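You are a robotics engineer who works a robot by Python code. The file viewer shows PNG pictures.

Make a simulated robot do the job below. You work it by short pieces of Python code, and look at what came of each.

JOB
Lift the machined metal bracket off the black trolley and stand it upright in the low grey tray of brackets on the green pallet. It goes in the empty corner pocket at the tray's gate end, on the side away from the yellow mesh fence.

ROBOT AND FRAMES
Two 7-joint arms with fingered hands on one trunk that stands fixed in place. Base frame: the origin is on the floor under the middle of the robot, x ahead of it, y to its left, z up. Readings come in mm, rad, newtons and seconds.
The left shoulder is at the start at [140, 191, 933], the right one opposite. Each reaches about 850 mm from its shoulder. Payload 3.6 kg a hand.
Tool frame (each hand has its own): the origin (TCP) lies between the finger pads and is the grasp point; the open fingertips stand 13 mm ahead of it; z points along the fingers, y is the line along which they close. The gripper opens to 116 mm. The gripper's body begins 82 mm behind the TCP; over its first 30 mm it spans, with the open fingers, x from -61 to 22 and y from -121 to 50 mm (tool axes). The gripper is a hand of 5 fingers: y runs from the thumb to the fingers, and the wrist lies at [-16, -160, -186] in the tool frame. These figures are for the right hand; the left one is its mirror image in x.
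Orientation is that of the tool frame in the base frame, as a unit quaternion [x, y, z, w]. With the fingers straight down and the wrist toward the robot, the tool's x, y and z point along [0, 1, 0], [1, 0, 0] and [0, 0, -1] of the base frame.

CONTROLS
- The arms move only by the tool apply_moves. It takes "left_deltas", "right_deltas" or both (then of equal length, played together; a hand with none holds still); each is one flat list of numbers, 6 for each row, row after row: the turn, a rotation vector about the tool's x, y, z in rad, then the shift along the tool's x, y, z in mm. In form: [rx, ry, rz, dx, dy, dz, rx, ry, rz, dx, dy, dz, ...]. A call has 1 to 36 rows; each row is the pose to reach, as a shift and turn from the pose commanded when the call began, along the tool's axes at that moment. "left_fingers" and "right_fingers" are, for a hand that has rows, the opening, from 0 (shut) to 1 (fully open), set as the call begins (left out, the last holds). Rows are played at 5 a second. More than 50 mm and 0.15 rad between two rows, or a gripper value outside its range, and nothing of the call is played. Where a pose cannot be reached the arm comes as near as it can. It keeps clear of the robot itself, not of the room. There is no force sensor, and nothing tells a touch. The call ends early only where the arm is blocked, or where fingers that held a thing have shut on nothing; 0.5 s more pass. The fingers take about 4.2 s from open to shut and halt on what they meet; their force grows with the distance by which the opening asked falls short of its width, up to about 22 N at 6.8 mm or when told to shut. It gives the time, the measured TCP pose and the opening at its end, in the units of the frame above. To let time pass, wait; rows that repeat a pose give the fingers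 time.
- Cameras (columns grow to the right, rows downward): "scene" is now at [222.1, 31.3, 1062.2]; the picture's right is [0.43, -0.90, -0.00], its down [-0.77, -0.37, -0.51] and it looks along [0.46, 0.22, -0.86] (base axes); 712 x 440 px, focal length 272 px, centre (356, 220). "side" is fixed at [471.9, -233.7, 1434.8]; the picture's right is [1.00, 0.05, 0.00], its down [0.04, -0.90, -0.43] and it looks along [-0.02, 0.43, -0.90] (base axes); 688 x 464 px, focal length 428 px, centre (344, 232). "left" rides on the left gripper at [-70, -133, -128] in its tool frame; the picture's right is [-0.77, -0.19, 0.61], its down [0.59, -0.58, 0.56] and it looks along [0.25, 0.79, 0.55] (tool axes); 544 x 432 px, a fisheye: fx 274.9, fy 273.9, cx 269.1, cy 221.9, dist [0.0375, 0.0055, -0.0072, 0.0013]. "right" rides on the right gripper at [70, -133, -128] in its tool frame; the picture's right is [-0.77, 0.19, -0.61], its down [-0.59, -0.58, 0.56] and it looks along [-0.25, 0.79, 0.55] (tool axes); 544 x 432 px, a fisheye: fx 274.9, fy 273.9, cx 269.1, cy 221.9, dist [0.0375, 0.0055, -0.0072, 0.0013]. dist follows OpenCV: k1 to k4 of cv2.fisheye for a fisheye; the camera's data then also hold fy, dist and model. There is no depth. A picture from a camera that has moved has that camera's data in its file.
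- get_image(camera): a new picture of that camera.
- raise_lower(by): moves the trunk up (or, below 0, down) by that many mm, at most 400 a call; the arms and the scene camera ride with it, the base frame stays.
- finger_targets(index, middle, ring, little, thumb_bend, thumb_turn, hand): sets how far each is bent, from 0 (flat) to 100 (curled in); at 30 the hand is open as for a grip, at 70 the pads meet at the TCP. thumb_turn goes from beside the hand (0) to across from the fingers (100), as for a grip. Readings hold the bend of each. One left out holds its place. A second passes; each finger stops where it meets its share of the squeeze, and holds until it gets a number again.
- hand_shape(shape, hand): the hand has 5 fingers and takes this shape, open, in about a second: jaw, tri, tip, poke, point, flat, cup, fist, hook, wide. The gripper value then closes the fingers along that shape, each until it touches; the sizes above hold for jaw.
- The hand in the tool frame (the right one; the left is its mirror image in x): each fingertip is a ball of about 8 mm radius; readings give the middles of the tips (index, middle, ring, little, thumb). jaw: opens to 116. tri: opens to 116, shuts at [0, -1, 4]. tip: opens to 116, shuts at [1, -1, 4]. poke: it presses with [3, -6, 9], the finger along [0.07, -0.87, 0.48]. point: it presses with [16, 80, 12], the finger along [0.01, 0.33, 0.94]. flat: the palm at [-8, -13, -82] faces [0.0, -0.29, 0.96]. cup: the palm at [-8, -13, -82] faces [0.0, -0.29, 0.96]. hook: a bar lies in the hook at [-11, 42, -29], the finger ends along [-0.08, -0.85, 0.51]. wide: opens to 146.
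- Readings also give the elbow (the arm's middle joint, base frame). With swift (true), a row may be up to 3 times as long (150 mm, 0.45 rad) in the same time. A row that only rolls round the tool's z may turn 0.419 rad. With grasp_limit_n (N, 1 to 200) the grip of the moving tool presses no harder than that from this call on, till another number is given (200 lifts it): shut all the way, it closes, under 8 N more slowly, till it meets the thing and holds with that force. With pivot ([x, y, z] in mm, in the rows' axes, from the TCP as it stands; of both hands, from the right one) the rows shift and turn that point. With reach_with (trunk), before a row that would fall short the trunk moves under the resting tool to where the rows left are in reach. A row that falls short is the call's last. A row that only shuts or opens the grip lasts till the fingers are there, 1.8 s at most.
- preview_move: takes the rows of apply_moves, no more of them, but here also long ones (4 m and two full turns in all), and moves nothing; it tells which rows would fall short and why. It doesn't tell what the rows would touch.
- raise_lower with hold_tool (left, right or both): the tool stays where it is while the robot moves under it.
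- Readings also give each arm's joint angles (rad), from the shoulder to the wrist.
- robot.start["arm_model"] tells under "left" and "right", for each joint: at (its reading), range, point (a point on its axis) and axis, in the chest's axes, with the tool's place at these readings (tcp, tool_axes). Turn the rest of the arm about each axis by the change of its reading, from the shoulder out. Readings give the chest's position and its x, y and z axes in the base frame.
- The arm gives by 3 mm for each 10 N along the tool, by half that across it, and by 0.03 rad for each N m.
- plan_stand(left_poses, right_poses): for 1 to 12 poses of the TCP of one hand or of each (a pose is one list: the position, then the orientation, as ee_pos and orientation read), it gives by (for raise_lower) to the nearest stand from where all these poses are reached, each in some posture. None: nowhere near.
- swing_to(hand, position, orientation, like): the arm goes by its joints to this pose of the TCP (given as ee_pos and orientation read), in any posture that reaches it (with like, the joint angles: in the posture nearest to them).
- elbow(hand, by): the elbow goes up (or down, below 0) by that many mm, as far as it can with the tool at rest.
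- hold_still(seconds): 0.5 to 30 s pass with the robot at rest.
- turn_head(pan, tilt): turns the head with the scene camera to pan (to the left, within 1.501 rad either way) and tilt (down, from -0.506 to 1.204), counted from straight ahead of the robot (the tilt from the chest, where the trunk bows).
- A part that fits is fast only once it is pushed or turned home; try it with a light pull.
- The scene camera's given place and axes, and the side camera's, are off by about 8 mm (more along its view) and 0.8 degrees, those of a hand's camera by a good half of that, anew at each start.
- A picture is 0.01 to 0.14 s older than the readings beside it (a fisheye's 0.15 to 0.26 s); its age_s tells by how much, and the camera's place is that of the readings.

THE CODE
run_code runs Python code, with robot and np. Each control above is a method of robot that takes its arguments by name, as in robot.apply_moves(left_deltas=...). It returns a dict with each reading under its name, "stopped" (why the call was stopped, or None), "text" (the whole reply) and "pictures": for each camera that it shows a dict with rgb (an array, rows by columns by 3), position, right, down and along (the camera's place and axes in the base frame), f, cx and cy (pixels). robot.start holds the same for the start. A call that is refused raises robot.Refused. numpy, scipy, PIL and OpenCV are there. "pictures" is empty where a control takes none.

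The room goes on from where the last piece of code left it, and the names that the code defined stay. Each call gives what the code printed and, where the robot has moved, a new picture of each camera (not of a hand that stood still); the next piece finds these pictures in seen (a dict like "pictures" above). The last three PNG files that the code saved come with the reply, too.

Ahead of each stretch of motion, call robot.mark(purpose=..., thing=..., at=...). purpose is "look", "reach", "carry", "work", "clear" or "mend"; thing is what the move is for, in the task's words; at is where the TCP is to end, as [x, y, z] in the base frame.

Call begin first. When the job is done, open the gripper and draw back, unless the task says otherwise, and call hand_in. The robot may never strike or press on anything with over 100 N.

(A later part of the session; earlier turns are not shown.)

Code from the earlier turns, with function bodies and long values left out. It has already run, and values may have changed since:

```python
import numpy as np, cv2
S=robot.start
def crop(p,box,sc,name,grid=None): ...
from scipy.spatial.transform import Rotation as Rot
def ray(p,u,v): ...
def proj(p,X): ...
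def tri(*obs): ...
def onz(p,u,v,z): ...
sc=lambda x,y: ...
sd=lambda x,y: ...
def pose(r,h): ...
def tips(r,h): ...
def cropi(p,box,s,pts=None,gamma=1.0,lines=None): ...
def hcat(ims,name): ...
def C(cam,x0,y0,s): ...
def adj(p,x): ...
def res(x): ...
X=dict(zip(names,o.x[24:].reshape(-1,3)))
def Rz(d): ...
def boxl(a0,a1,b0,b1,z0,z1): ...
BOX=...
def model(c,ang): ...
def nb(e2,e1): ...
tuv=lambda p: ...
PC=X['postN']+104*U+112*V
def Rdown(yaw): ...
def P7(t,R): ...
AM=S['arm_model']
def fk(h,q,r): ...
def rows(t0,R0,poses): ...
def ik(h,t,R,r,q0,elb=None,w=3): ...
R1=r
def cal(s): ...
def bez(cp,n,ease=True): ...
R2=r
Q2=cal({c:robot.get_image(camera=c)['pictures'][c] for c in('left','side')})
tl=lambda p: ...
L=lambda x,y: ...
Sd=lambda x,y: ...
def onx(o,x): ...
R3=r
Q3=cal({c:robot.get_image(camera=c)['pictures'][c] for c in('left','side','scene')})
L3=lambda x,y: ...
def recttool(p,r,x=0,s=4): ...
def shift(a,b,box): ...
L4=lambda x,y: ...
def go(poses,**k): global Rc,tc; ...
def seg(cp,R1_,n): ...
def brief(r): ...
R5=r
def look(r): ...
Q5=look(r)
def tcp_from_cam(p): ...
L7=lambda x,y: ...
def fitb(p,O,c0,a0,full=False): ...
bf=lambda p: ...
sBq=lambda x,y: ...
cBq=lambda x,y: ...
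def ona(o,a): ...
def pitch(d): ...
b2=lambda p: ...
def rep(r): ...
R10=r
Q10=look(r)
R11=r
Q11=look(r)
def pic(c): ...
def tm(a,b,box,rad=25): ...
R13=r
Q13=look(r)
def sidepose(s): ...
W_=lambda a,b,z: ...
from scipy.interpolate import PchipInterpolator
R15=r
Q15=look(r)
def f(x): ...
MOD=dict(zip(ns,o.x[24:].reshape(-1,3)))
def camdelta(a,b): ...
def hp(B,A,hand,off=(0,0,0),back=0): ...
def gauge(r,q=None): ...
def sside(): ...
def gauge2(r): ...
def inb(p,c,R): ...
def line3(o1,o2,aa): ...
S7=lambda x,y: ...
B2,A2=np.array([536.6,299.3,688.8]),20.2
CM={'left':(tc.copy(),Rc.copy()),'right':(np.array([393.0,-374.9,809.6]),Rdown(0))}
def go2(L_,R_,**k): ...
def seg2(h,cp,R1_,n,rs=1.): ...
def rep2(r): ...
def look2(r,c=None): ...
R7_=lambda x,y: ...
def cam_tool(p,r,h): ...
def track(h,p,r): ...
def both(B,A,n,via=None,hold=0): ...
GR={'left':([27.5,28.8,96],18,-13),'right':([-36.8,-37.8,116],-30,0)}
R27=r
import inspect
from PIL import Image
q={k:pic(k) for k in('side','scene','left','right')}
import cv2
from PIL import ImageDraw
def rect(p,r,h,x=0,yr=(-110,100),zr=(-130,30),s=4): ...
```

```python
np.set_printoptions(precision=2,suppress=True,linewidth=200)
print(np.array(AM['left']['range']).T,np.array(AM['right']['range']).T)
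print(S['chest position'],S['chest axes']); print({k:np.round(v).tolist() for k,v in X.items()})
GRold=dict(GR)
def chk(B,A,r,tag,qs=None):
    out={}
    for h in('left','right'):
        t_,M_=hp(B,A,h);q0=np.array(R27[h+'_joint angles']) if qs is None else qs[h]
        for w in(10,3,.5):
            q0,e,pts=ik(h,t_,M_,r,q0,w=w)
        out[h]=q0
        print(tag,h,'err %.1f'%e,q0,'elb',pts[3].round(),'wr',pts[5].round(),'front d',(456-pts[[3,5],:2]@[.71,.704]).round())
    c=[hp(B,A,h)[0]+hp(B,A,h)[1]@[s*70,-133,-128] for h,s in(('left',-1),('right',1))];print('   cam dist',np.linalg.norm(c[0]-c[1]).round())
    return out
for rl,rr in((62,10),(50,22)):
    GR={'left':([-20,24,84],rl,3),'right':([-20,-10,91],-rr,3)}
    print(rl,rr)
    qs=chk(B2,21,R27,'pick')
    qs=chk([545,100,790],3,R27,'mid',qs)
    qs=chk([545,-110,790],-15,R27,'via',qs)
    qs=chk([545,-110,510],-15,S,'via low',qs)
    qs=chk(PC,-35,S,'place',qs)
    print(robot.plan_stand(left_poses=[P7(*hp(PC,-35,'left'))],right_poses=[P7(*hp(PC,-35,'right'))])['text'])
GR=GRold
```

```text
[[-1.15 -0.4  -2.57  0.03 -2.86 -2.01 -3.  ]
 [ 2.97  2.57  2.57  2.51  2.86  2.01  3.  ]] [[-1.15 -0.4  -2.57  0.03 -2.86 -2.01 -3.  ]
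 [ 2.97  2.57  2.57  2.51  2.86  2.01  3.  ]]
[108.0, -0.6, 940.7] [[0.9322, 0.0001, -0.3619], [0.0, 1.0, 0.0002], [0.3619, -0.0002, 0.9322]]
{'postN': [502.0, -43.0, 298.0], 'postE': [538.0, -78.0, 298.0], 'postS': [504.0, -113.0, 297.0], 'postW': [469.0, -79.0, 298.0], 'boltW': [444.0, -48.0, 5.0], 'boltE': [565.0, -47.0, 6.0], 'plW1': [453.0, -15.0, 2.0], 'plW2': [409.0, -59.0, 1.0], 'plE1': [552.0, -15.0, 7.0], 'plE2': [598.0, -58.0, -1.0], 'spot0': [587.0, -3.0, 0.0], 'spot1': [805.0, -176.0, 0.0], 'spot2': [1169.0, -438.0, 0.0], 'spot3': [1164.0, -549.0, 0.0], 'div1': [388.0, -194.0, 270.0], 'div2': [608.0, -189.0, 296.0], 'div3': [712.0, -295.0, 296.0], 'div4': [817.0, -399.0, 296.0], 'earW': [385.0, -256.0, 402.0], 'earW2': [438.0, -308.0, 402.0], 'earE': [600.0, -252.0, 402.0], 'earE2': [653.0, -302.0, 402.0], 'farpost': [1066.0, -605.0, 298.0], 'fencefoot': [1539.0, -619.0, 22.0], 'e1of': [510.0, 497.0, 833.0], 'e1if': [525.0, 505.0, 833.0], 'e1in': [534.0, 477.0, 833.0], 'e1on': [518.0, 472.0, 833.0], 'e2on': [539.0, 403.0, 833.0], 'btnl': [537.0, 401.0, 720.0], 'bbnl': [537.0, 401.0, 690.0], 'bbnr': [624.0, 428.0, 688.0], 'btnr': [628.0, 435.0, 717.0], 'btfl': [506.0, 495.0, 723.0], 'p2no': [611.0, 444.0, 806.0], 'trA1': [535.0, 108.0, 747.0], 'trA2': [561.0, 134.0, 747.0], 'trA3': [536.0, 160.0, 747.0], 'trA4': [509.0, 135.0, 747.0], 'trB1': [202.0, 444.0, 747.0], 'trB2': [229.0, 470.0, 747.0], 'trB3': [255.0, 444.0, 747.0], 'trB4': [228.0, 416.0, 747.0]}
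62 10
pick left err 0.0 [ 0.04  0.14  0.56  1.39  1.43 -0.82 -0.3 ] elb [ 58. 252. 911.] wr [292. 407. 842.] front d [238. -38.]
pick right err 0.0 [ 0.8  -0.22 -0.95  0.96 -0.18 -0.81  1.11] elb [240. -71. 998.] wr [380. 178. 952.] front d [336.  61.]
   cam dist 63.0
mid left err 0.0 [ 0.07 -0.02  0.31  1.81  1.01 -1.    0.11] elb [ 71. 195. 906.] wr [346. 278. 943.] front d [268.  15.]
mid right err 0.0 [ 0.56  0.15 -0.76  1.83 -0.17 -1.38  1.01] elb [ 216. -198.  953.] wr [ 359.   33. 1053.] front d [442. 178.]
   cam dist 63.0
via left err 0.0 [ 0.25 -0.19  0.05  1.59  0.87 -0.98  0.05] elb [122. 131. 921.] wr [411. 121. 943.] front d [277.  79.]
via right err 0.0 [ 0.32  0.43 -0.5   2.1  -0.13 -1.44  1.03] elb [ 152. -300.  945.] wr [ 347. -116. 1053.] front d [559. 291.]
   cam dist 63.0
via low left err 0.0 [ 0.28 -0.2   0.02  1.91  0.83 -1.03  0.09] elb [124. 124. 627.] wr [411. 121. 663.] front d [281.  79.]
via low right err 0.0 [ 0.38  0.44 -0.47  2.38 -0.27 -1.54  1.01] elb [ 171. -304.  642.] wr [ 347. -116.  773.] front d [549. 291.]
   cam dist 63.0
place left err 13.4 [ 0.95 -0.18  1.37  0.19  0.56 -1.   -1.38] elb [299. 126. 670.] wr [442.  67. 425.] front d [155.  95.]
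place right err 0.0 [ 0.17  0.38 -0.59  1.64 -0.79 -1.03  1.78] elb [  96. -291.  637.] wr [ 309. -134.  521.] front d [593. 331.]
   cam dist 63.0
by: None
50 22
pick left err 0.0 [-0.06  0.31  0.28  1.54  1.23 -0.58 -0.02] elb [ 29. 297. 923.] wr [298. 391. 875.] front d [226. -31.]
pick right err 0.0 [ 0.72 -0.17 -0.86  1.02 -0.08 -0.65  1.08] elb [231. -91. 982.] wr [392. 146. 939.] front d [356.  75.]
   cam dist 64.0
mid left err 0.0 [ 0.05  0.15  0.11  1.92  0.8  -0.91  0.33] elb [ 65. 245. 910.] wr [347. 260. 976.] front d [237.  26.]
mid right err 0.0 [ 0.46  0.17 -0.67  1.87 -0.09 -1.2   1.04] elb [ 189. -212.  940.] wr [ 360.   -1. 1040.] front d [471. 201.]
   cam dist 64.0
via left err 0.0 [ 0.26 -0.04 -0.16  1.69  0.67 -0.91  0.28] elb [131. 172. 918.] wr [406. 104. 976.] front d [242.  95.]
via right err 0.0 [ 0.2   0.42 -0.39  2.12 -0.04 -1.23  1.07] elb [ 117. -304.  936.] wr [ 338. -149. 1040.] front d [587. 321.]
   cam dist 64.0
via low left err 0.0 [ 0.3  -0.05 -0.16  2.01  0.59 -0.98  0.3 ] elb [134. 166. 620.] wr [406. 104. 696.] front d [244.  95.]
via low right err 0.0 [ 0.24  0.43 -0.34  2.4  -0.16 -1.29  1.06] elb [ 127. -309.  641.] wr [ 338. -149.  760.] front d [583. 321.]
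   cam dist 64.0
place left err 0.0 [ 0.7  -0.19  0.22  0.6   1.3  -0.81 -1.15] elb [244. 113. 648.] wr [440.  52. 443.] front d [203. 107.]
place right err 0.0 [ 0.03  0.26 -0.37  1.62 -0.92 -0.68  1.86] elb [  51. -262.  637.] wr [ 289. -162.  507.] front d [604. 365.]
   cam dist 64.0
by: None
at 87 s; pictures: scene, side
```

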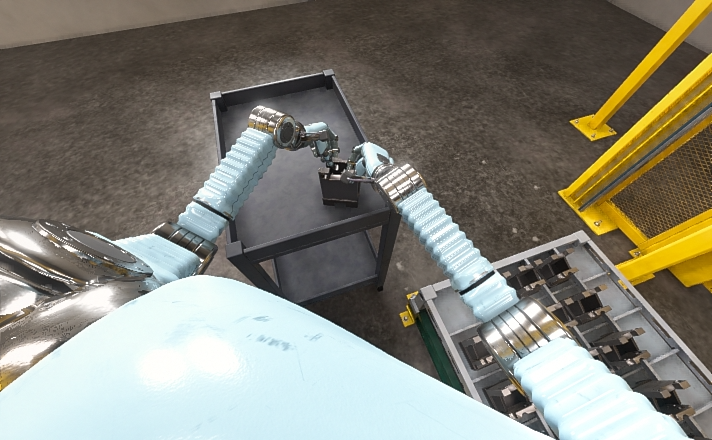

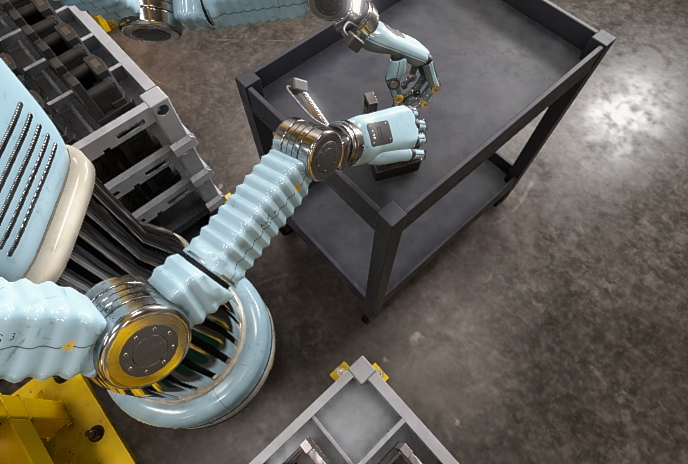

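```python
def ps(B,A,hs):
    return robot.plan_stand(**{h+'_poses':[P7(*hp(B,A,h))] for h in hs}).get('by')
for rl,rr in((62,10),(55,17),(50,22),(44,28)):
    GR={'left':([-20,24,84],rl,3),'right':([-20,-10,91],-rr,3)}
    print(rl,rr,[(A_,ps(PC,A_,['left']),ps(PC,A_,['right']),ps(PC,A_,['left','right'])) for A_ in(-45,-35,-25)])
    L_=[hp(B2,21,'left',back=60),hp(B2,21,'left')];R_l=[hp(B2,21,'right',back=50),hp(B2,21,'right')]
    print(robot.preview_move(left_deltas=rows(*CM['left'],L_),right_deltas=rows(*CM['right'],R_l))['text'][:600])
GR=GRold
print([(A_,ps(PC,A_,['left']),ps(PC,A_,['right']),ps(PC,A_,['left','right'])) for A_ in(-45,-35,-25)])
```

```text
62 10 [(-45, -400.0, -300.0, -400.0), (-35, None, -300.0, None), (-25, None, -300.0, None)]
every row is in reach
left fingertips at the last pose, as now bent (base frame): [[524.0, 312.0, 778.0], [523.0, 321.0, 762.0], [513.0, 330.0, 748.0], [506.0, 351.0, 743.0], [497.0, 305.0, 771.0]]
right fingertips at the last pose, as now bent (base frame): [[526.0, 294.0, 777.0], [533.0, 278.0, 775.0], [535.0, 260.0, 775.0], [544.0, 243.0, 788.0], [503.0, 276.0, 774.0]]
55 17 [(-45, -400.0, -300.0, -400.0), (-35, None, -300.0, None), (-25, -300.0, -300.0, -300.0)]
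every row is in reach
left fingertips at the last pose, as now bent (base frame): [[524.0, 312.0, 777.0], [522.0, 322.0, 762.0], [512.0, 333.0, 750.0], [505.0, 354.0, 747.0], [497.0, 306.0, 770.0]]
right fingertips at the last pose, as now bent (base frame): [[526.0, 295.0, 778.0], [533.0, 279.0, 773.0], [535.0, 261.0, 772.0], [545.0, 242.0, 783.0], [502.0, 277.0, 774.0]]
50 22 [(-45, -400.0, -300.0, -400.0), (-35, None, -300.0, None), (-25, -300.0, -300.0, -300.0)]
every row is in reach
left fingertips at the last pose, as now bent (base frame): [[524.0, 312.0, 776.0], [522.0, 323.0, 763.0], [511.0, 334.0, 751.0], [504.0, 356.0, 751.0], [496.0, 306.0, 770.0]]
right fingertips at the last pose, as now bent (base frame): [[526.0, 295.0, 778.0], [533.0, 279.0, 773.0], [535.0, 262.0, 770.0], [545.0, 242.0, 778.0], [502.0, 277.0, 774.0]]
44 28 [(-45, -400.0, -300.0, -400.0), (-35, -300.0, -300.0, -300.0), (-25, -300.0, -300.0, -300.0)]
every row is in reach
left fingertips at the last pose, as now bent (base frame): [[524.0, 311.0, 776.0], [522.0, 324.0, 763.0], [510.0, 336.0, 753.0], [503.0, 358.0, 755.0], [496.0, 306.0, 770.0]]
right fingertips at the last pose, as now bent (base frame): [[526.0, 295.0, 779.0], [532.0, 280.0, 772.0], [534.0, 263.0, 767.0], [545.0, 242.0, 774.0], [502.0, 278.0, 774.0]]
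[(-45, -400.0, -300.0, -400.0), (-35, -400.0, -300.0, -400.0), (-25, -400.0, -300.0, -400.0)]
at 87 s; pictures: scene, side
```

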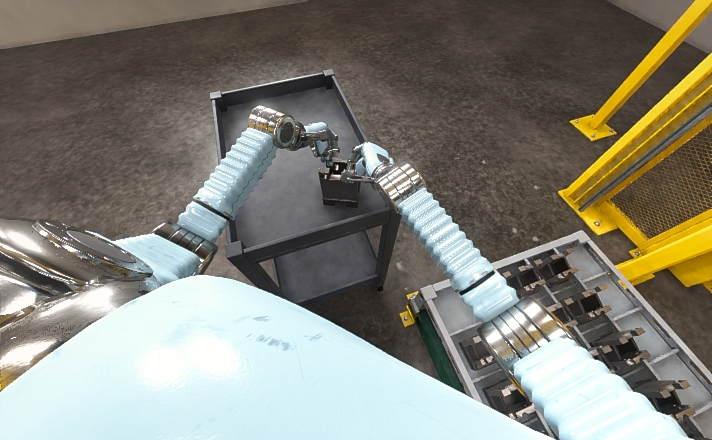

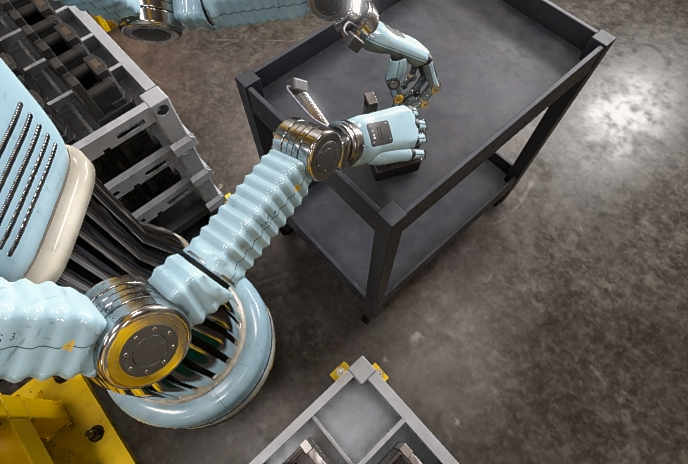

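```python
kw=dict(yr=(-80,100),zr=(-100,30),s=4)
def rect2(p,r,h,x):
    I=rect(p,r,h,x,**kw);d=ImageDraw.Draw(I)
    for f in np.array(r[h+'_fingertips'])[[0,4]]:
        u,v=(f[1]+80)*4,(f[2]+100)*4;d.ellipse([u-32,v-32,u+32,v+32],outline='lime')
    return I
hcat([rect2(Q2['side'],R2,'left',-17),rect2(Q11['side'],R11,'left',-17)],'a.png')
hcat([rect2(Q3['side'],R3,'left',-17),rect2(Q5['side'],R5,'left',-17)],'b.png')
hcat([rect2(Q13['side'],R13,'left',-17),rect2(q['side'],R27,'left',-17)],'c.png')
```

```text
at 87 s; pictures: a.png, b.png, c.png
```

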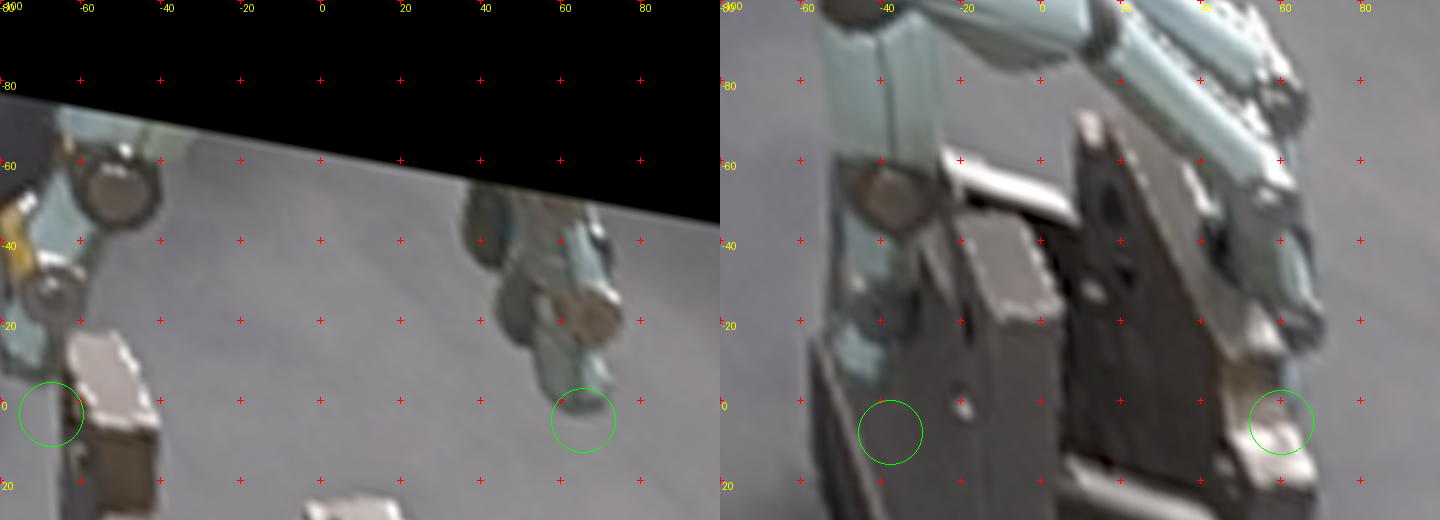

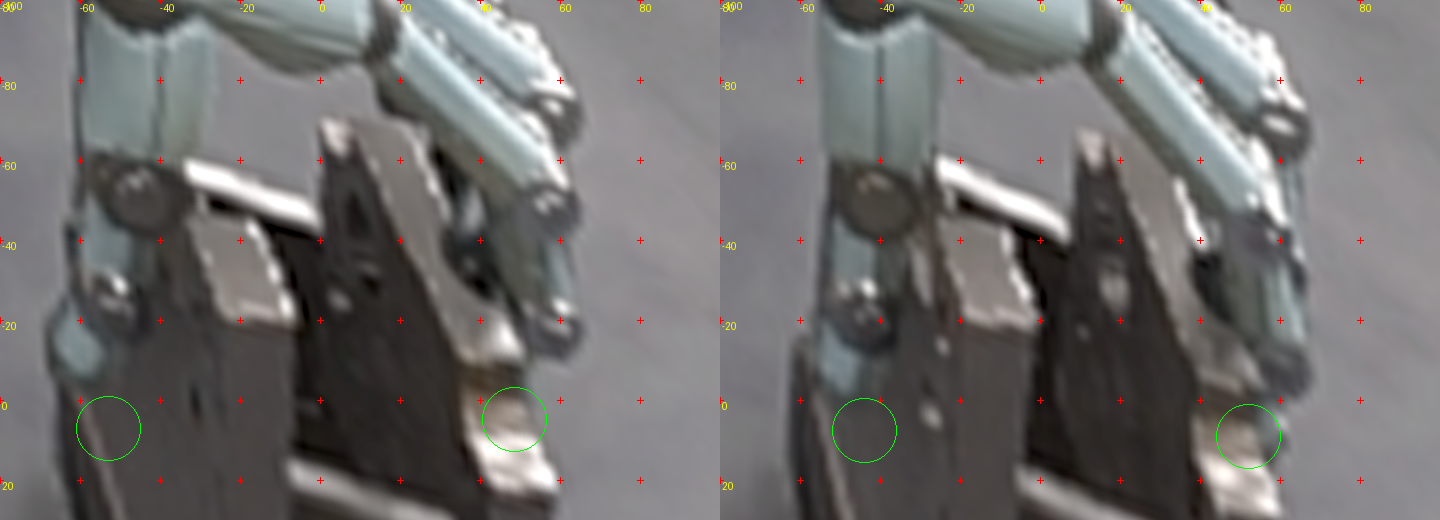

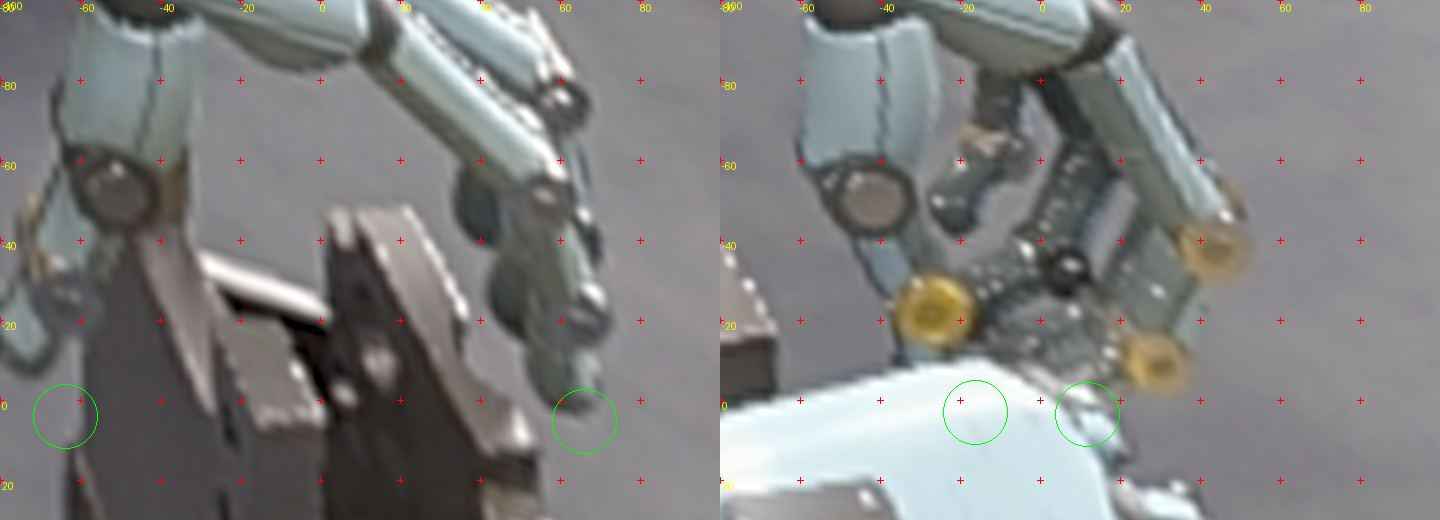

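```python
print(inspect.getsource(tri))
t_,M_=pose(R27,'left')
for n,a,b in[('tMCP',(205,188.3),(258,280)),('tIP',(215.7,216.7),(281.3,286.7)),('PIP',(246,173.3),(255.7,198.3)),('DIP',(244.3,205.7),(279.7,234))]:
    o=tri([(q['right'],*a),(q['left'],*b)]);print(n,(o[0]-t_)@M_,o[1])
t_,M_=pose(R27,'right')
for n,a,b in[('tMCP',(905/3,100+513/3),(214+858/3,100+658/3)),('tIP',(818/3,100+555/3),(214+672/3,100+690/3)),('PIP',(878/3,100+285/3),(214+468/3,100+307/3)),('DIP',(805/3,100+392/3),(214+448/3,100+480/3))]:
    o=tri([(q['right'],*a),(q['left'],*b)]);print(n,(o[0]-t_)@M_,o[1])
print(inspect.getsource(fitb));print(MOD);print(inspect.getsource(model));print(BOX)
```

```text
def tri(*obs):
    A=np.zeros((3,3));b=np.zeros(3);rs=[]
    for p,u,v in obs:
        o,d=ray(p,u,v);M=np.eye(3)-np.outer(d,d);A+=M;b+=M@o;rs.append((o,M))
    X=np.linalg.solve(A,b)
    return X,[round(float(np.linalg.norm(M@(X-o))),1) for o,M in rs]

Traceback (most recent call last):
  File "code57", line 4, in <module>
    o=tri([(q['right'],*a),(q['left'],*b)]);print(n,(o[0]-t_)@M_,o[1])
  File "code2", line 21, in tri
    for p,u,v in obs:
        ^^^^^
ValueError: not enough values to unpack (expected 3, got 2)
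at 87 s; pictures: none, as the robot has not moved
```

```python
t_,M_=pose(R27,'left')
for n,a,b in[('tMCP',(205,188.3),(258,280)),('tIP',(215.7,216.7),(281.3,286.7)),('PIP',(246,173.3),(255.7,198.3)),('DIP',(244.3,205.7),(279.7,234))]:
    o=tri((q['right'],*a),(q['left'],*b));print(n,(o[0]-t_)@M_,o[1])
t_,M_=pose(R27,'right')
for n,a,b in[('tMCP',(905/3,100+513/3),(214+858/3,100+658/3)),('tIP',(818/3,100+555/3),(214+672/3,100+690/3)),('PIP',(878/3,100+285/3),(214+468/3,100+307/3)),('DIP',(805/3,100+392/3),(214+448/3,100+480/3))]:
    o=tri((q['right'],*a),(q['left'],*b));print(n,(o[0]-t_)@M_,o[1])
print(MOD); print(BOX)
```

```text
tMCP [-13.88 -37.47 -43.47] [1.0, 1.0]
tIP [-11.35 -23.75 -14.41] [1.1, 1.1]
PIP [-21.44  44.81 -35.54] [0.1, 0.1]
DIP [-17.77  33.17  -3.74] [0.8, 0.8]
tMCP [ 11.25 -38.62 -46.09] [0.4, 0.4]
tIP [  5.89 -25.1  -12.38] [0.7, 0.7]
PIP [ 18.74  42.07 -33.72] [0.7, 0.7]
DIP [15.   29.22 -2.91] [0.1, 0.1]
{'e2on': array([-45.92, -50.36, 143.76]), 'e2of': array([-45.55, -27.05, 143.54]), 'e2in': array([-29.59, -50.11, 143.55]), 'btnl': array([-48.11, -51.31,  31.85]), 'bbnl': array([-48.94, -50.83,  -0.29]), 'h1': array([-46.28, -38.53, 129.44]), 'h2': array([-46.29, -36.36, 107.4 ]), 'p2no': array([ 34.77, -31.35, 116.52]), 'sad': array([-46.24, -26.66, 119.76]), 'ring': array([-46.27,  35.83, 130.51]), 'btfl': array([-47.27,  51.02,  32.7 ]), 'e1in': array([-29.44,  21.99, 144.27]), 'p2ni': array([ 20.68, -31.06, 114.95]), 'p2s': array([ 35.02, -46.44, 101.41]), 'p2si': array([ 19.45, -46.55, 102.1 ]), 'p2h': array([ 19.4 , -34.85,  92.03])}
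[(-48, 48, -51, 51, 0, 32), (-46, -28.5, -49.5, 49.5, 32, 117), (-46, -28.5, 22, 49.5, 117, 144), (-46, -28.5, -49.5, -28, 117, 144), (16, 34.5, -49.5, 49.5, 32, 103), (16, 34.5, -32, 32, 103, 117)]
at 87 s; pictures: none, as the robot has not moved
```

```python
from scipy.optimize import differential_evolution
def handS(h,op=0.):
    o=op
    F=[[(9,15.5+o,5,8),(9,34+.75*o,-6-.2*o,9.5),(10,45+.4*o,-36-.3*o,10.5),(11,14,-88,11)],
       [(-10,15.5+o,4,8),(-10,35+.75*o,-8-.2*o,9.5),(-10,47+.4*o,-40-.3*o,10.5),(-10,16,-92,11)],
       [(-28,15.5+o,0,8),(-29,33+.75*o,-13-.2*o,9.5),(-30,43+.4*o,-43-.3*o,10.5),(-31,12,-92,11)],
       [(-44,15.5+o,-17,8),(-47,28+.75*o,-30-.2*o,9),(-50,33+.4*o,-55-.3*o,10),(-50,5,-95,11)],
       [(0,-14-o,2,8),(0,-22-.6*o,-17,10),(0,-36,-45,13),(2,-35,-62,16),(2,-35,-85,17)]]
    F+=[[(x,10,-92,12),(x*.9,-60,-110,14),(-16+.3*(x+16),-115,-125,20)] for x in(10,-10,-30,-48)]
    F+=[[(-16,-130,-135,35),(-16,-160,-186,52)],[(72,-141,-133,23),(66,-150,-150,10),(10,-140,-140,10)]]
    out=[];lab=[]
    for i,f in enumerate(F):
        f=np.array(f,float)
        for j,(a,b) in enumerate(zip(f,f[1:])):
            for s in np.linspace(0,1,5): out.append(a+(b-a)*s);lab.append((i,j+s))
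    out=np.array(out)
    if h=='left': out[:,0]*=-1
    return out,np.array(lab)
BX={'base':(-48,42,-51,51,0,44),'ep':(-46.3,-29.6,-50,50,32,120),'e1':(-46.3,-29.6,22,50,120,144),'e2':(-46.3,-29.6,-50,-27,120,144),'p2':(19.5,34.8,-46.5,46.5,32,102),'p2t':(19.5,34.8,-31,31,102,116)}
for i in range(7):
    a0=-29.6+7*i;zt=95-18*(i+.3)/7
    BX['wl%d'%i]=(a0,a0+7,36,43,32,zt);BX['wr%d'%i]=(a0,a0+7,-43,-36,32,zt)
def dbox(P,b):
    b=np.array(b,float).reshape(3,2);d=np.abs(P-b.mean(1))-(b[:,1]-b[:,0])/2
    return np.linalg.norm(np.maximum(d,0),axis=1)+np.minimum(d.max(1),0)
def Rg(roll,pit): return Rot.from_euler('x',-roll,degrees=True).as_matrix()@Rdown(0)@pitch(pit)
HS={(h,o):handS(h,o) for h in('left','right') for o in(0,6)}
def marg(G,op=6):
    m={};W={}
    for h in G:
        p,ro,pi=G[h];R_=Rg(ro,pi);s,lab=HS[h,op];P_=p+s[:,:3]@R_.T;W[h]=(P_,s[:,3],lab)
        own=('p2','p2t') if h=='left' else('ep','e1','e2')
        s0=HS[h,0][0];P0=p+s0[:,:3]@R_.T
        d={k:np.minimum(dbox(P_,b),dbox(P0,b))-s[:,3] for k,b in BX.items() if k not in own}
        k=min(d,key=lambda k:d[k].min());m[h+' clr %s %s'%(k,lab[d[k].argmin()])]=d[k].min()
        T=P0[lab[:,1]==0][:5]
        if h=='left': e=46.5-np.abs(T[:,1]);top=np.where(np.abs(T[:,1])<29,116,102)-T[:,2]
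        else: e=50-np.abs(T[:,1]);top=np.where((T[:,1]<-29)|(T[:,1]>24),144,120)-T[:,2]
        m[h+' edge']=e.min()+1;m[h+' top/4']=top.min()/4
    D=np.linalg.norm(W['left'][0][:,None]-W['right'][0][None],axis=2)-W['left'][1][:,None]-W['right'][1][None]
    i,j=np.unravel_index(D.argmin(),D.shape);m['hh %s %s'%(W['left'][2][i],W['right'][2][j])]=D.min()
    return m
mk=lambda x:{'left':(np.array([26.5,x[0],x[1]]),x[2],x[3]),'right':(np.array([-38.5,x[4],x[5]]),-x[6],x[7])}
for rmax in(35,45,55,65):
    o=differential_evolution(lambda x:-min(marg(mk(x)).values()),[(-15,20),(55,100),(15,rmax),(-10,10),(-15,25),(70,112),(0,30),(-10,15)],seed=1,maxiter=45,popsize=8,polish=False)
    print(rmax,o.x.round(1),{k:round(float(v),1) for k,v in marg(mk(o.x)).items()})
```

```text
35 [  0.6  74.9  34.6  -9.7  -3.6 109.8   1.1  14.7] {'left clr base [2. 0.]': 4.8, 'left edge': 2.7, 'left top/4': 10.1, 'right clr wr0 [2. 0.]': 11.5, 'right edge': 3.0, 'right top/4': 2.6, 'hh [4.   1.75] [0.  0.5]': 2.6}
45 [  1.8  77.6  44.5  -9.2  -1.7 103.7   2.5  14.4] {'left clr base [2. 0.]': 4.2, 'left edge': 4.3, 'left top/4': 9.3, 'right clr wr0 [2. 0.]': 5.6, 'right edge': 4.4, 'right top/4': 4.2, 'hh [4.  1.5] [0.  0.5]': 4.3}
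55 [  4.1  84.3  53.5  -9.9  -1.4 102.9   1.6  11.9] {'left clr base [3. 0.]': 5.6, 'left edge': 5.9, 'left top/4': 7.2, 'right clr wr0 [2. 0.]': 4.9, 'right edge': 5.1, 'right top/4': 4.5, 'hh [4. 1.] [0.  0.5]': 4.8}
65 [  9.6  90.   64.8  -8.6  -1.7 103.    0.5   8.6] {'left clr base [3. 0.]': 4.6, 'left edge': 6.1, 'left top/4': 5.2, 'right clr wr0 [2. 0.]': 4.6, 'right edge': 5.2, 'right top/4': 4.7, 'hh [4.  0.5] [0.  0.5]': 5.5}
at 87 s; pictures: none, as the robot has not moved
```

```python
for rmax in(42,50):
    o=differential_evolution(lambda x:-min(marg(mk(x),6).values()),[(-15,20),(55,100),(15,rmax),(-3,10),(-15,25),(70,112),(0,30),(-10,12)],seed=2,maxiter=60,popsize=8,polish=False)
    print(rmax,o.x.round(1),{k:round(float(v),1) for k,v in marg(mk(o.x)).items()}, min(marg(mk(o.x),0).values()))
    GR=mk(o.x)
    print([(A_,ps(PC,A_,['left']),ps(PC,A_,['right']),ps(PC,A_,['left','right'])) for A_ in(-50,-45,-40,-35,-30,-25,0,20,45)])
    print(robot.preview_move(left_deltas=rows(*CM['left'],[hp([545,-110,790],-15,'left'),hp(PC,-40,'left')]),right_deltas=rows(*CM['right'],[hp([545,-110,790],-15,'right'),hp(PC,-40,'right')]))['text'])
GR=GRold
print(R1['chest position'],R1['chest axes'],S['trunk travel left (down, up)'],R1['trunk travel left (down, up)'])
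print(AM['left']['point'],AM['left']['axis'],AM['left']['tcp'])
```

```text
42 [  0.5  74.1  41.3  -2.5  -3.4 109.2   1.7   9.4] {'left clr base [2. 0.]': 3.1, 'left edge': 3.2, 'left top/4': 10.1, 'right clr wr0 [2. 0.]': 9.3, 'right edge': 3.1, 'right top/4': 3.1, 'hh [4.   1.75] [0.   0.25]': 3.1} 3.050911434859465
[(-50, -400.0, -300.0, -400.0), (-45, -400.0, -300.0, -400.0), (-40, -400.0, -300.0, -400.0), (-35, -400.0, -300.0, -400.0), (-30, None, -300.0, None), (-25, None, -300.0, None), (0, None, -300.0, None), (20, None, -300.0, None), (45, None, -300.0, None)]
left hand would fall short: row 2 (row 2: the arm is stretched; short by 355.0 mm and 0.279 rad; the last pose is in reach with the trunk moved by -350.0 mm; with reach_with the robot looks for a place from which the rows are in reach)
right hand would fall short: row 2 (row 2: the arm is stretched; short by 166.0 mm and 0.14 rad; the last pose is in reach with the trunk moved by -200.0 mm; with reach_with the robot looks for a place from which the rows are in reach)
left fingertips at the last pose, as now bent (base frame): [[525.0, -227.0, 333.0], [535.0, -218.0, 321.0], [541.0, -202.0, 313.0], [558.0, -186.0, 315.0], [509.0, -203.0, 330.0]]
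right fingertips at the last pose, as now bent (base frame): [[477.0, -173.0, 364.0], [466.0, -187.0, 364.0], [452.0, -198.0, 367.0], [441.0, -211.0, 383.0], [450.0, -162.0, 359.0]]
50 [  2.2  79.5  49.3  -2.8  -2.3 105.2   2.1  11.5] {'left clr wl2 [4.  1.5]': 4.4, 'left edge': 4.3, 'left top/4': 8.4, 'right clr wr0 [2. 0.]': 6.2, 'right edge': 4.0, 'right top/4': 4.0, 'hh [4.   1.25] [0.   0.25]': 4.0} 4.001032785080554
[(-50, -400.0, -300.0, -400.0), (-45, -400.0, -300.0, -400.0), (-40, -400.0, -300.0, -400.0), (-35, -400.0, -300.0, -400.0), (-30, None, -300.0, None), (-25, None, -300.0, None), (0, -300.0, -300.0, -300.0), (20, None, -300.0, None), (45, None, -300.0, None)]
left hand would fall short: row 2 (row 2: the arm is stretched; short by 371.0 mm and 0.297 rad; the last pose is in reach with the trunk moved by -350.0 mm; with reach_with the robot looks for a place from which the rows are in reach)
right hand would fall short: row 2 (row 2: the arm is stretched; short by 176.0 mm and 0.14 rad; the last pose is in reach with the trunk moved by -200.0 mm; with reach_with the robot looks for a place from which the rows are in reach)
left fingertips at the last pose, as now bent (base frame): [[527.0, -226.0, 340.0], [536.0, -218.0, 326.0], [541.0, -203.0, 315.0], [557.0, -187.0, 315.0], [510.0, -202.0, 335.0]]
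right fingertips at the last pose, as now bent (base frame): [[478.0, -172.0, 360.0], [467.0, -187.0, 361.0], [452.0, -197.0, 363.0], [441.0, -210.0, 379.0], [451.0, -161.0, 354.0]]
[21.3, 0.5, 1221.6] [[0.9975, 0.0, -0.0707], [0.0, 1.0, 0.0003], [0.0707, -0.0003, 0.9975]] [-134.0, 629.0] [-414.0, 349.0]
[[19.7, 124.8, 0.0], [32.0, 191.6, 4.0], [89.1, 217.9, -65.3], [241.3, 258.3, -219.4], [303.2, 188.7, -193.3], [386.1, 38.2, -99.4], [437.5, 38.2, -118.9]] [[0.0, -0.9554, -0.2953], [0.7913, -0.1805, 0.5841], [-0.6106, -0.2809, 0.7404], [-0.4574, -0.6382, -0.6193], [-0.4233, 0.7687, -0.4795], [-0.2797, -0.6143, -0.7379], [-0.9349, -0.0006, 0.3549]] [602.7, 22.1, -215.2]
at 87 s; pictures: scene, side
```

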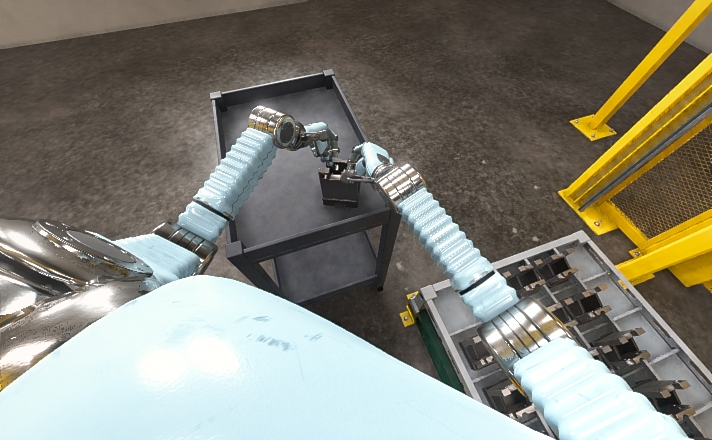

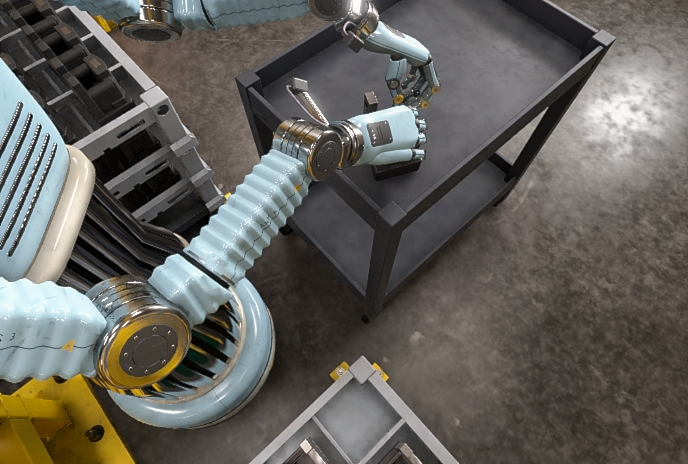

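```python
def mlines(B,R_):
    return [(B+R_@a,B+R_@b) for k in('e1','e2','ep','p2','p2t') for a,b in boxl(*BX[k])]+[(B+R_@a,B+R_@b) for a,b in boxl(-48,48,-51,51,0,32)]
mp=lambda B,R_:np.array([B+R_@v for v in MOD.values()])
cropi(q['left'],(240,200,460,412),5,mp(B2,Rz(A2)),.7).save('a.png')
cropi(q['right'],(130,190,350,402),5,mp(B2,Rz(A2)),.7).save('b.png')
print(B2,A2)
for k in('left','right'): print({n:proj(q[k],B2+Rz(A2)@v)[0].round(1).tolist() for n,v in MOD.items()})
```

```text
[536.6 299.3 688.8] 20.2
{'e2on': [441.8, 299.2], 'e2of': [405.2, 321.0], 'e2in': [424.5, 275.9], 'btnl': [412.2, 344.9], 'bbnl': [406.8, 352.2], 'h1': [419.5, 319.0], 'h2': [410.3, 330.6], 'p2no': [344.7, 235.1], 'sad': [399.6, 333.5], 'ring': [299.2, 379.5], 'btfl': [306.1, 396.2], 'e1in': [306.5, 337.5], 'p2ni': [353.8, 250.5], 'p2s': [362.6, 237.0], 'p2si': [373.0, 251.1], 'p2h': [360.1, 264.4]}
{'e2on': [293.0, 281.7], 'e2of': [258.4, 272.9], 'e2in': [295.7, 264.6], 'btnl': [268.2, 356.3], 'bbnl': [263.0, 369.0], 'h1': [271.8, 291.0], 'h2': [264.3, 308.0], 'p2no': [278.5, 231.7], 'sad': [253.5, 295.0], 'ring': [171.9, 262.1], 'btfl': [168.1, 325.3], 'e1in': [197.8, 238.4], 'p2ni': [275.3, 242.3], 'p2s': [290.9, 247.0], 'p2si': [288.9, 257.3], 'p2h': [274.9, 261.7]}
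at 87 s; pictures: a.png, b.png
```

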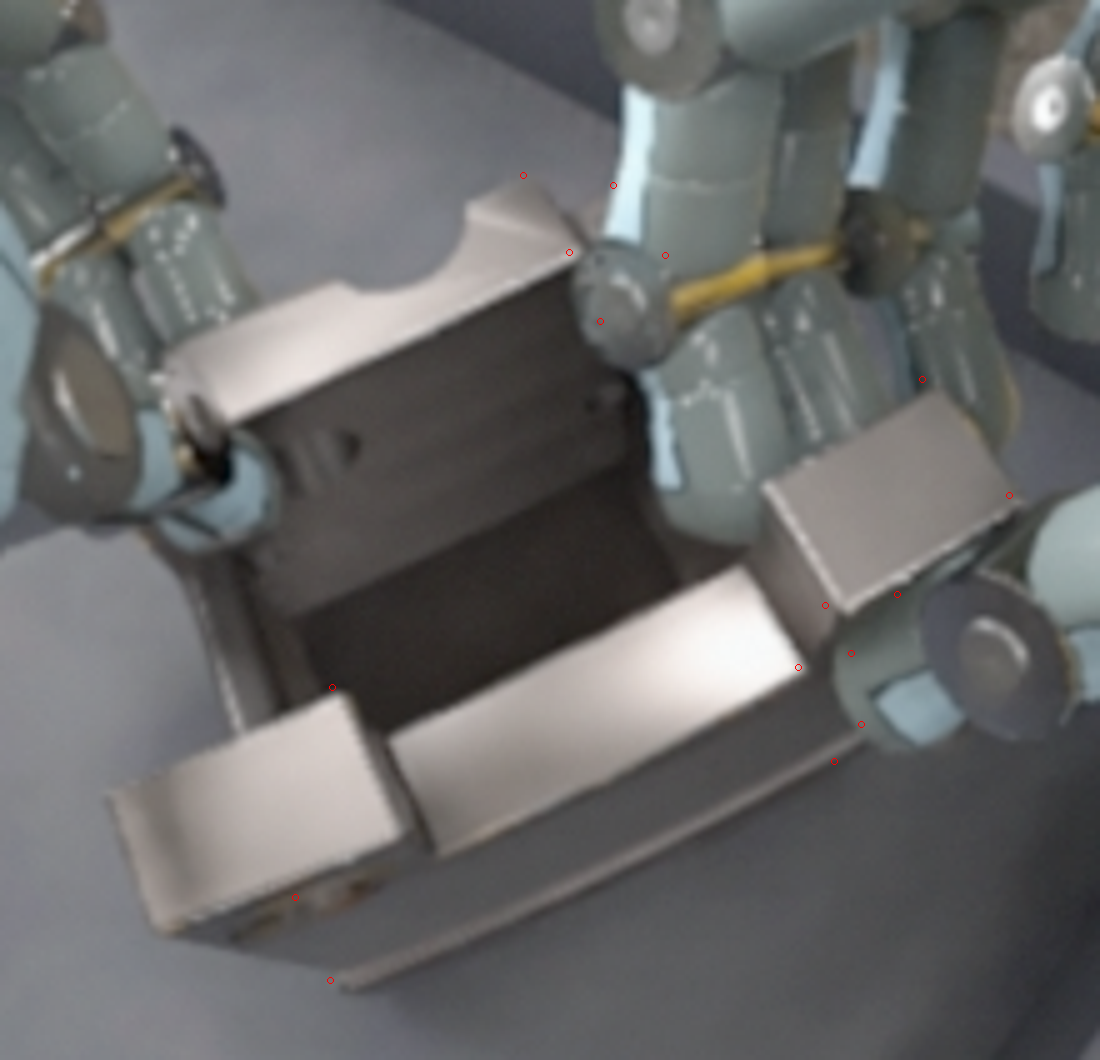

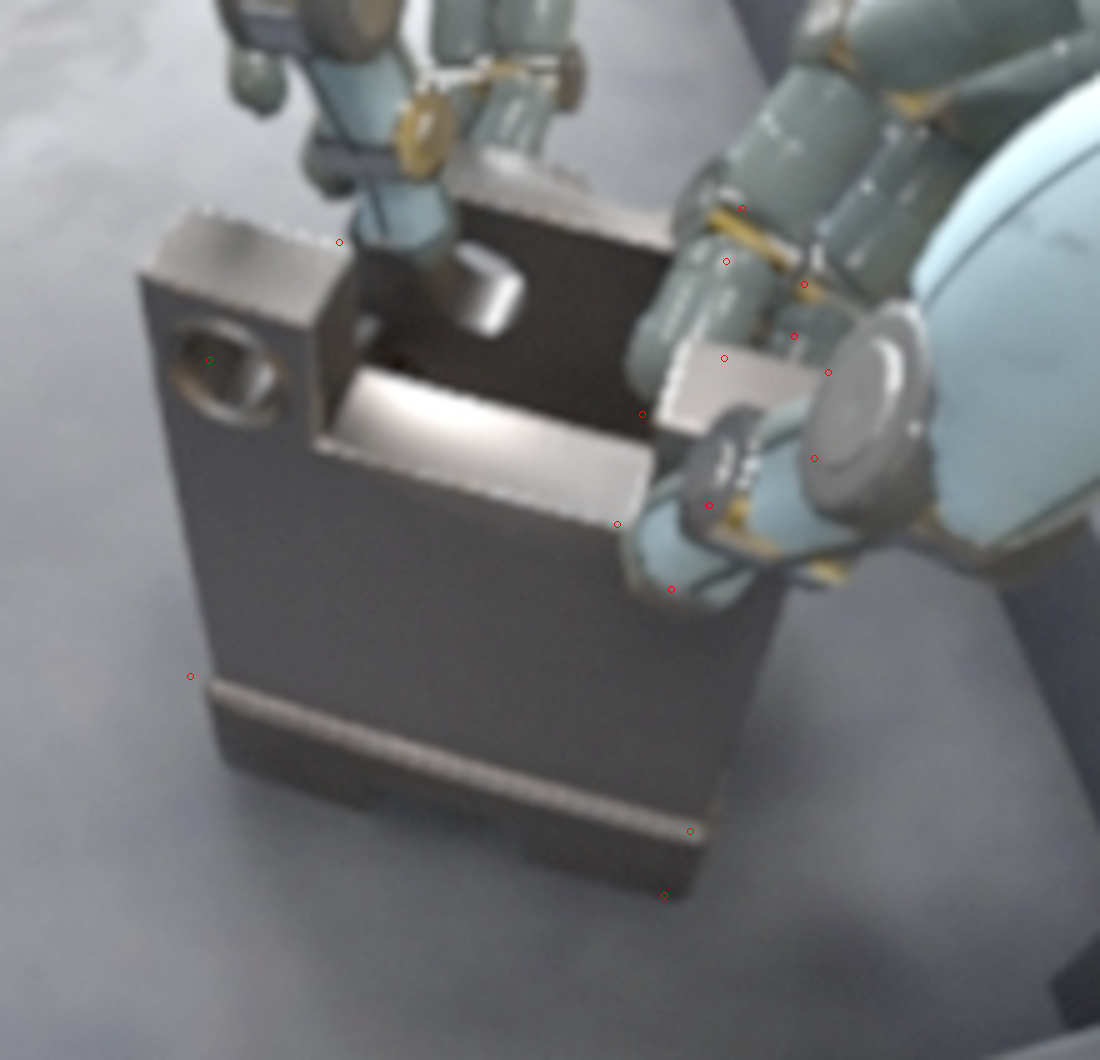

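```python
cl=lambda x,y:np.array([240+x/5,200+y/5]);cr=lambda x,y:np.array([130+x/5,190+y/5])
OL={'e2on':cl(1020,502),'e2of':cl(845,613),'e2in':cl(937,390),'sad':cl(803,668),'btfl':cl(342,988),'e1in':cl(345,693),'p2no':cl(527,178),'p2ni':cl(582,250)}
OR={'e2of':cr(660,424),'ring':cr(226,372),'btfl':cr(211,688),'btnl':cr(708,838),'bbnl':cr(685,903),'e1in':cr(357,250)}
for p_,O in((q['left'],OL),(q['right'],OR)):
    o=fitb(p_,O,B2,A2);print(o[0],o[2:])
for n,a,b in[('e1ol',cl(162,935),cr(138,274)),('e1or',cl(403,836),cr(309,327)),('e1il',cl(108,795),cr(188,208)),('sadL',cl(440,857),cr(318,445)),('sadLi',cl(388,742),cr(365,367)),('sadRi',cl(740,563),cr(655,450)),('e2if',cl(763,485),cr(690,340)),('e2of',OL['e2of'],OR['e2of']),('e1in',OL['e1in'],OR['e1in']),('btfl',OL['btfl'],OR['btfl'])]:
    o=tri((q['left'],*a),(q['right'],*b));print(n,b2(o[0]),o[1])
```

```text
[535.74 298.03 688.77] (np.float64(20.23366770663424), array([-0., -0.]), np.float64(1.388663332796682))
[537.03 296.1  688.63] (np.float64(20.43484994903072), array([-0., -0.]), np.float64(1.4237282281249577))
e1ol [-46.47  46.94 144.03] [1.0, 1.0]
e1or [-46.31  20.6  143.19] [1.1, 1.1]
e1il [-29.79  47.77 142.68] [1.1, 1.1]
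sadL [-46.5   19.77 118.63] [0.7, 0.7]
sadLi [-31.05  19.05 120.34] [1.4, 1.4]
sadRi [-30.93 -27.97 119.35] [0.8, 0.8]
e2if [-30.09 -29.37 142.96] [1.1, 1.1]
e2of [-46.94 -29.04 143.56] [0.8, 0.8]
e1in [-29.92  20.13 143.62] [1.0, 1.0]
btfl [-48.34  48.18  31.43] [1.8, 1.8]
at 87 s; pictures: none, as the robot has not moved
```

```python
B2=np.array([536.6,297.0,688.8]);A2=20.3
MOD.update({'e1ol':np.array([-46.2,49.4,144]),'e1or':np.array([-46.1,22.7,143.6]),'e1il':np.array([-29.6,49.9,143.4]),'sadL':np.array([-46.2,22.1,119.2]),'e2if':np.array([-29.7,-27.1,143.4])})
GR={'left':(np.array([26.3,2.2,79.5]),49,-3),'right':(np.array([-39.2,-2.3,104.]),-3,11)}
for h in('left','right'): HS[h,8]=handS(h,8)
def clr(PL,PR,op=8,B=None,A=None):
    B=B2 if B is None else B;A=A2 if A is None else A
    W={};m=[]
    for h,(t_,M_) in(('left',PL),('right',PR)):
        s,lab=HS[h,op];P_=(t_+s[:,:3]@M_.T-B)@Rz(A);W[h]=(P_,s[:,3],lab)
        d={k:dbox(P_,b)-s[:,3] for k,b in BX.items()};k=min(d,key=lambda k:d[k].min());m.append('%s %s %s %.1f'%(h,k,lab[d[k].argmin()],d[k].min()))
    D=np.linalg.norm(W['left'][0][:,None]-W['right'][0][None],axis=2)-W['left'][1][:,None]-W['right'][1][None]
    i,j=np.unravel_index(D.argmin(),D.shape);m.append('hh %s %s %.1f'%(W['left'][2][i],W['right'][2][j],D.min()));return m
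def keyp(keys,n):
    ts=[k[0] for k in keys];v=PchipInterpolator(ts,np.array([k[1:] for k in keys],float))(np.arange(1,n+1))
    return [(W_(*x[:3]),Rz(A2)@Rg(x[3],x[4])) for x in v]
l0=b2(CM['left'][0]);r0=b2(CM['right'][0]);print(l0,r0,b2(R27['left_ee_pos']),b2(R27['right_ee_pos']))
Lp=keyp([(0,*l0,18,-13),(3,28,30,113,20,-12),(8,26.5,12,97,36,-6),(14,26.3,2.2,79.5,49,-3),(16,26.3,2.2,79.5,49,-3)],16)
Rp=keyp([(0,*r0,-30,0),(4,-37.5,-34,135,-28,1),(10,-38.8,-14,121,-12,8),(15,-39.2,-4.5,110,-3,11),(16,-39.2,-4.5,110,-3,11)],16)
for a,b in zip(Lp,Rp): print(clr(a,b))
print(robot.preview_move(left_deltas=rows(*CM['left'],Lp+[hp(B2,A2,'left')]),right_deltas=rows(*CM['right'],Rp+[hp(B2,A2,'right')]))['text'])
qs=chk(B2,A2,R27,'pick')
qs=chk([545,100,790],3,R27,'mid',qs)
qs=chk([545,-110,790],-15,R27,'via',qs)
qs=chk([545,-110,510],-15,S,'via low',qs)
```

```text
[ 28.35  30.91 120.  ] [-36.07 -35.58 140.  ] [ 30.7   30.54 113.7 ] [-33.01 -34.17 136.8 ]
['left p2t [4. 0.] 5.9', 'right e2 [4. 0.] 4.2', 'hh [4.   0.25] [0. 0.] 46.6']
['left p2t [4. 0.] 5.4', 'right e2 [4. 0.] 4.5', 'hh [4.  0.5] [0. 0.] 46.4']
['left p2t [4. 0.] 5.4', 'right e2 [4. 0.] 4.9', 'hh [4.  0.5] [0. 0.] 46.0']
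['left p2t [4.   0.25] 5.5', 'right e2 [4. 0.] 5.2', 'hh [4.  0.5] [0. 0.] 44.3']
['left p2t [4.  0.5] 5.9', 'right e2 [4. 0.] 5.4', 'hh [4.  0.5] [0. 0.] 40.3']
['left p2t [4.  0.5] 6.6', 'right e2 [4. 0.] 5.6', 'hh [4.  0.5] [0. 0.] 34.4']
['left p2 [0. 0.] 6.6', 'right e2 [4. 0.] 6.1', 'hh [4.   0.75] [0. 0.] 28.1']
['left p2 [0. 0.] 6.5', 'right ep [4. 0.] 6.0', 'hh [4.   0.75] [0. 0.] 22.8']
['left p2 [0. 0.] 6.6', 'right ep [4. 0.] 6.0', 'hh [4. 1.] [0. 0.] 18.9']
['left p2 [0. 0.] 6.6', 'right ep [4. 0.] 6.0', 'hh [4. 1.] [0. 0.] 16.2']
['left p2 [0. 0.] 6.7', 'right ep [2. 0.] 5.9', 'hh [4.   1.25] [0. 0.] 13.9']
['left p2 [0. 0.] 6.7', 'right e2 [3. 0.] 4.1', 'hh [4.   1.25] [0. 0.] 11.6']
['left wl2 [4.  1.5] 5.1', 'right e2 [3. 0.] 2.8', 'hh [4.   1.25] [0. 0.] 9.6']
['left wl2 [4.  1.5] 4.3', 'right e2 [3. 0.] 2.3', 'hh [4.   1.25] [0. 0.] 7.8']
['left wl2 [4.  1.5] 4.3', 'right e2 [3. 0.] 2.2', 'hh [4.   1.25] [0. 0.] 7.0']
['left wl2 [4.  1.5] 4.3', 'right e2 [3. 0.] 2.2', 'hh [4.   1.25] [0. 0.] 7.0']
every row is in reach
left fingertips at the last pose, as now bent (base frame): [[575.0, 304.0, 771.0], [573.0, 316.0, 758.0], [563.0, 328.0, 747.0], [557.0, 350.0, 747.0], [547.0, 301.0, 767.0]]
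right fingertips at the last pose, as now bent (base frame): [[506.0, 292.0, 790.0], [513.0, 276.0, 790.0], [514.0, 258.0, 792.0], [520.0, 241.0, 808.0], [483.0, 275.0, 784.0]]
pick left err 0.0 [ 0.14  0.35  0.3   1.34  1.19 -0.71 -0.04] elb [ 96. 307. 930.] wr [365. 404. 884.] front d [172. -87.]
pick right err 0.0 [ 0.72 -0.22 -1.07  1.08 -0.46 -0.94  1.24] elb [220. -74. 982.] wr [328. 192. 944.] front d [352.  88.]
   cam dist 95.0
mid left err 0.0 [ 0.25  0.19  0.09  1.71  0.81 -0.98  0.34] elb [131. 250. 922.] wr [413. 253. 985.] front d [188. -15.]
mid right err 0.0 [ 0.53  0.11 -0.89  1.87 -0.42 -1.45  1.02] elb [ 203. -186.  946.] wr [ 315.   61. 1045.] front d [443. 189.]
   cam dist 95.0
via left err 0.0 [ 0.48 -0.05 -0.15  1.44  0.71 -0.94  0.27] elb [193. 161. 942.] wr [467.  76. 985.] front d [205.  71.]
via right err 0.0 [ 0.31  0.39 -0.65  2.15 -0.41 -1.51  1.04] elb [ 148. -287.  939.] wr [ 314.  -76. 1045.] front d [553. 286.]
   cam dist 95.0
via low left err 0.0 [ 0.52 -0.04 -0.15  1.81  0.59 -1.04  0.35] elb [200. 158. 627.] wr [467.  76. 705.] front d [203.  71.]
via low right err 0.0 [ 0.38  0.4  -0.66  2.4  -0.6  -1.6   0.98] elb [ 166. -287.  635.] wr [314. -76. 765.] front d [541. 286.]
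   cam dist 95.0
at 87 s; pictures: scene, side
```

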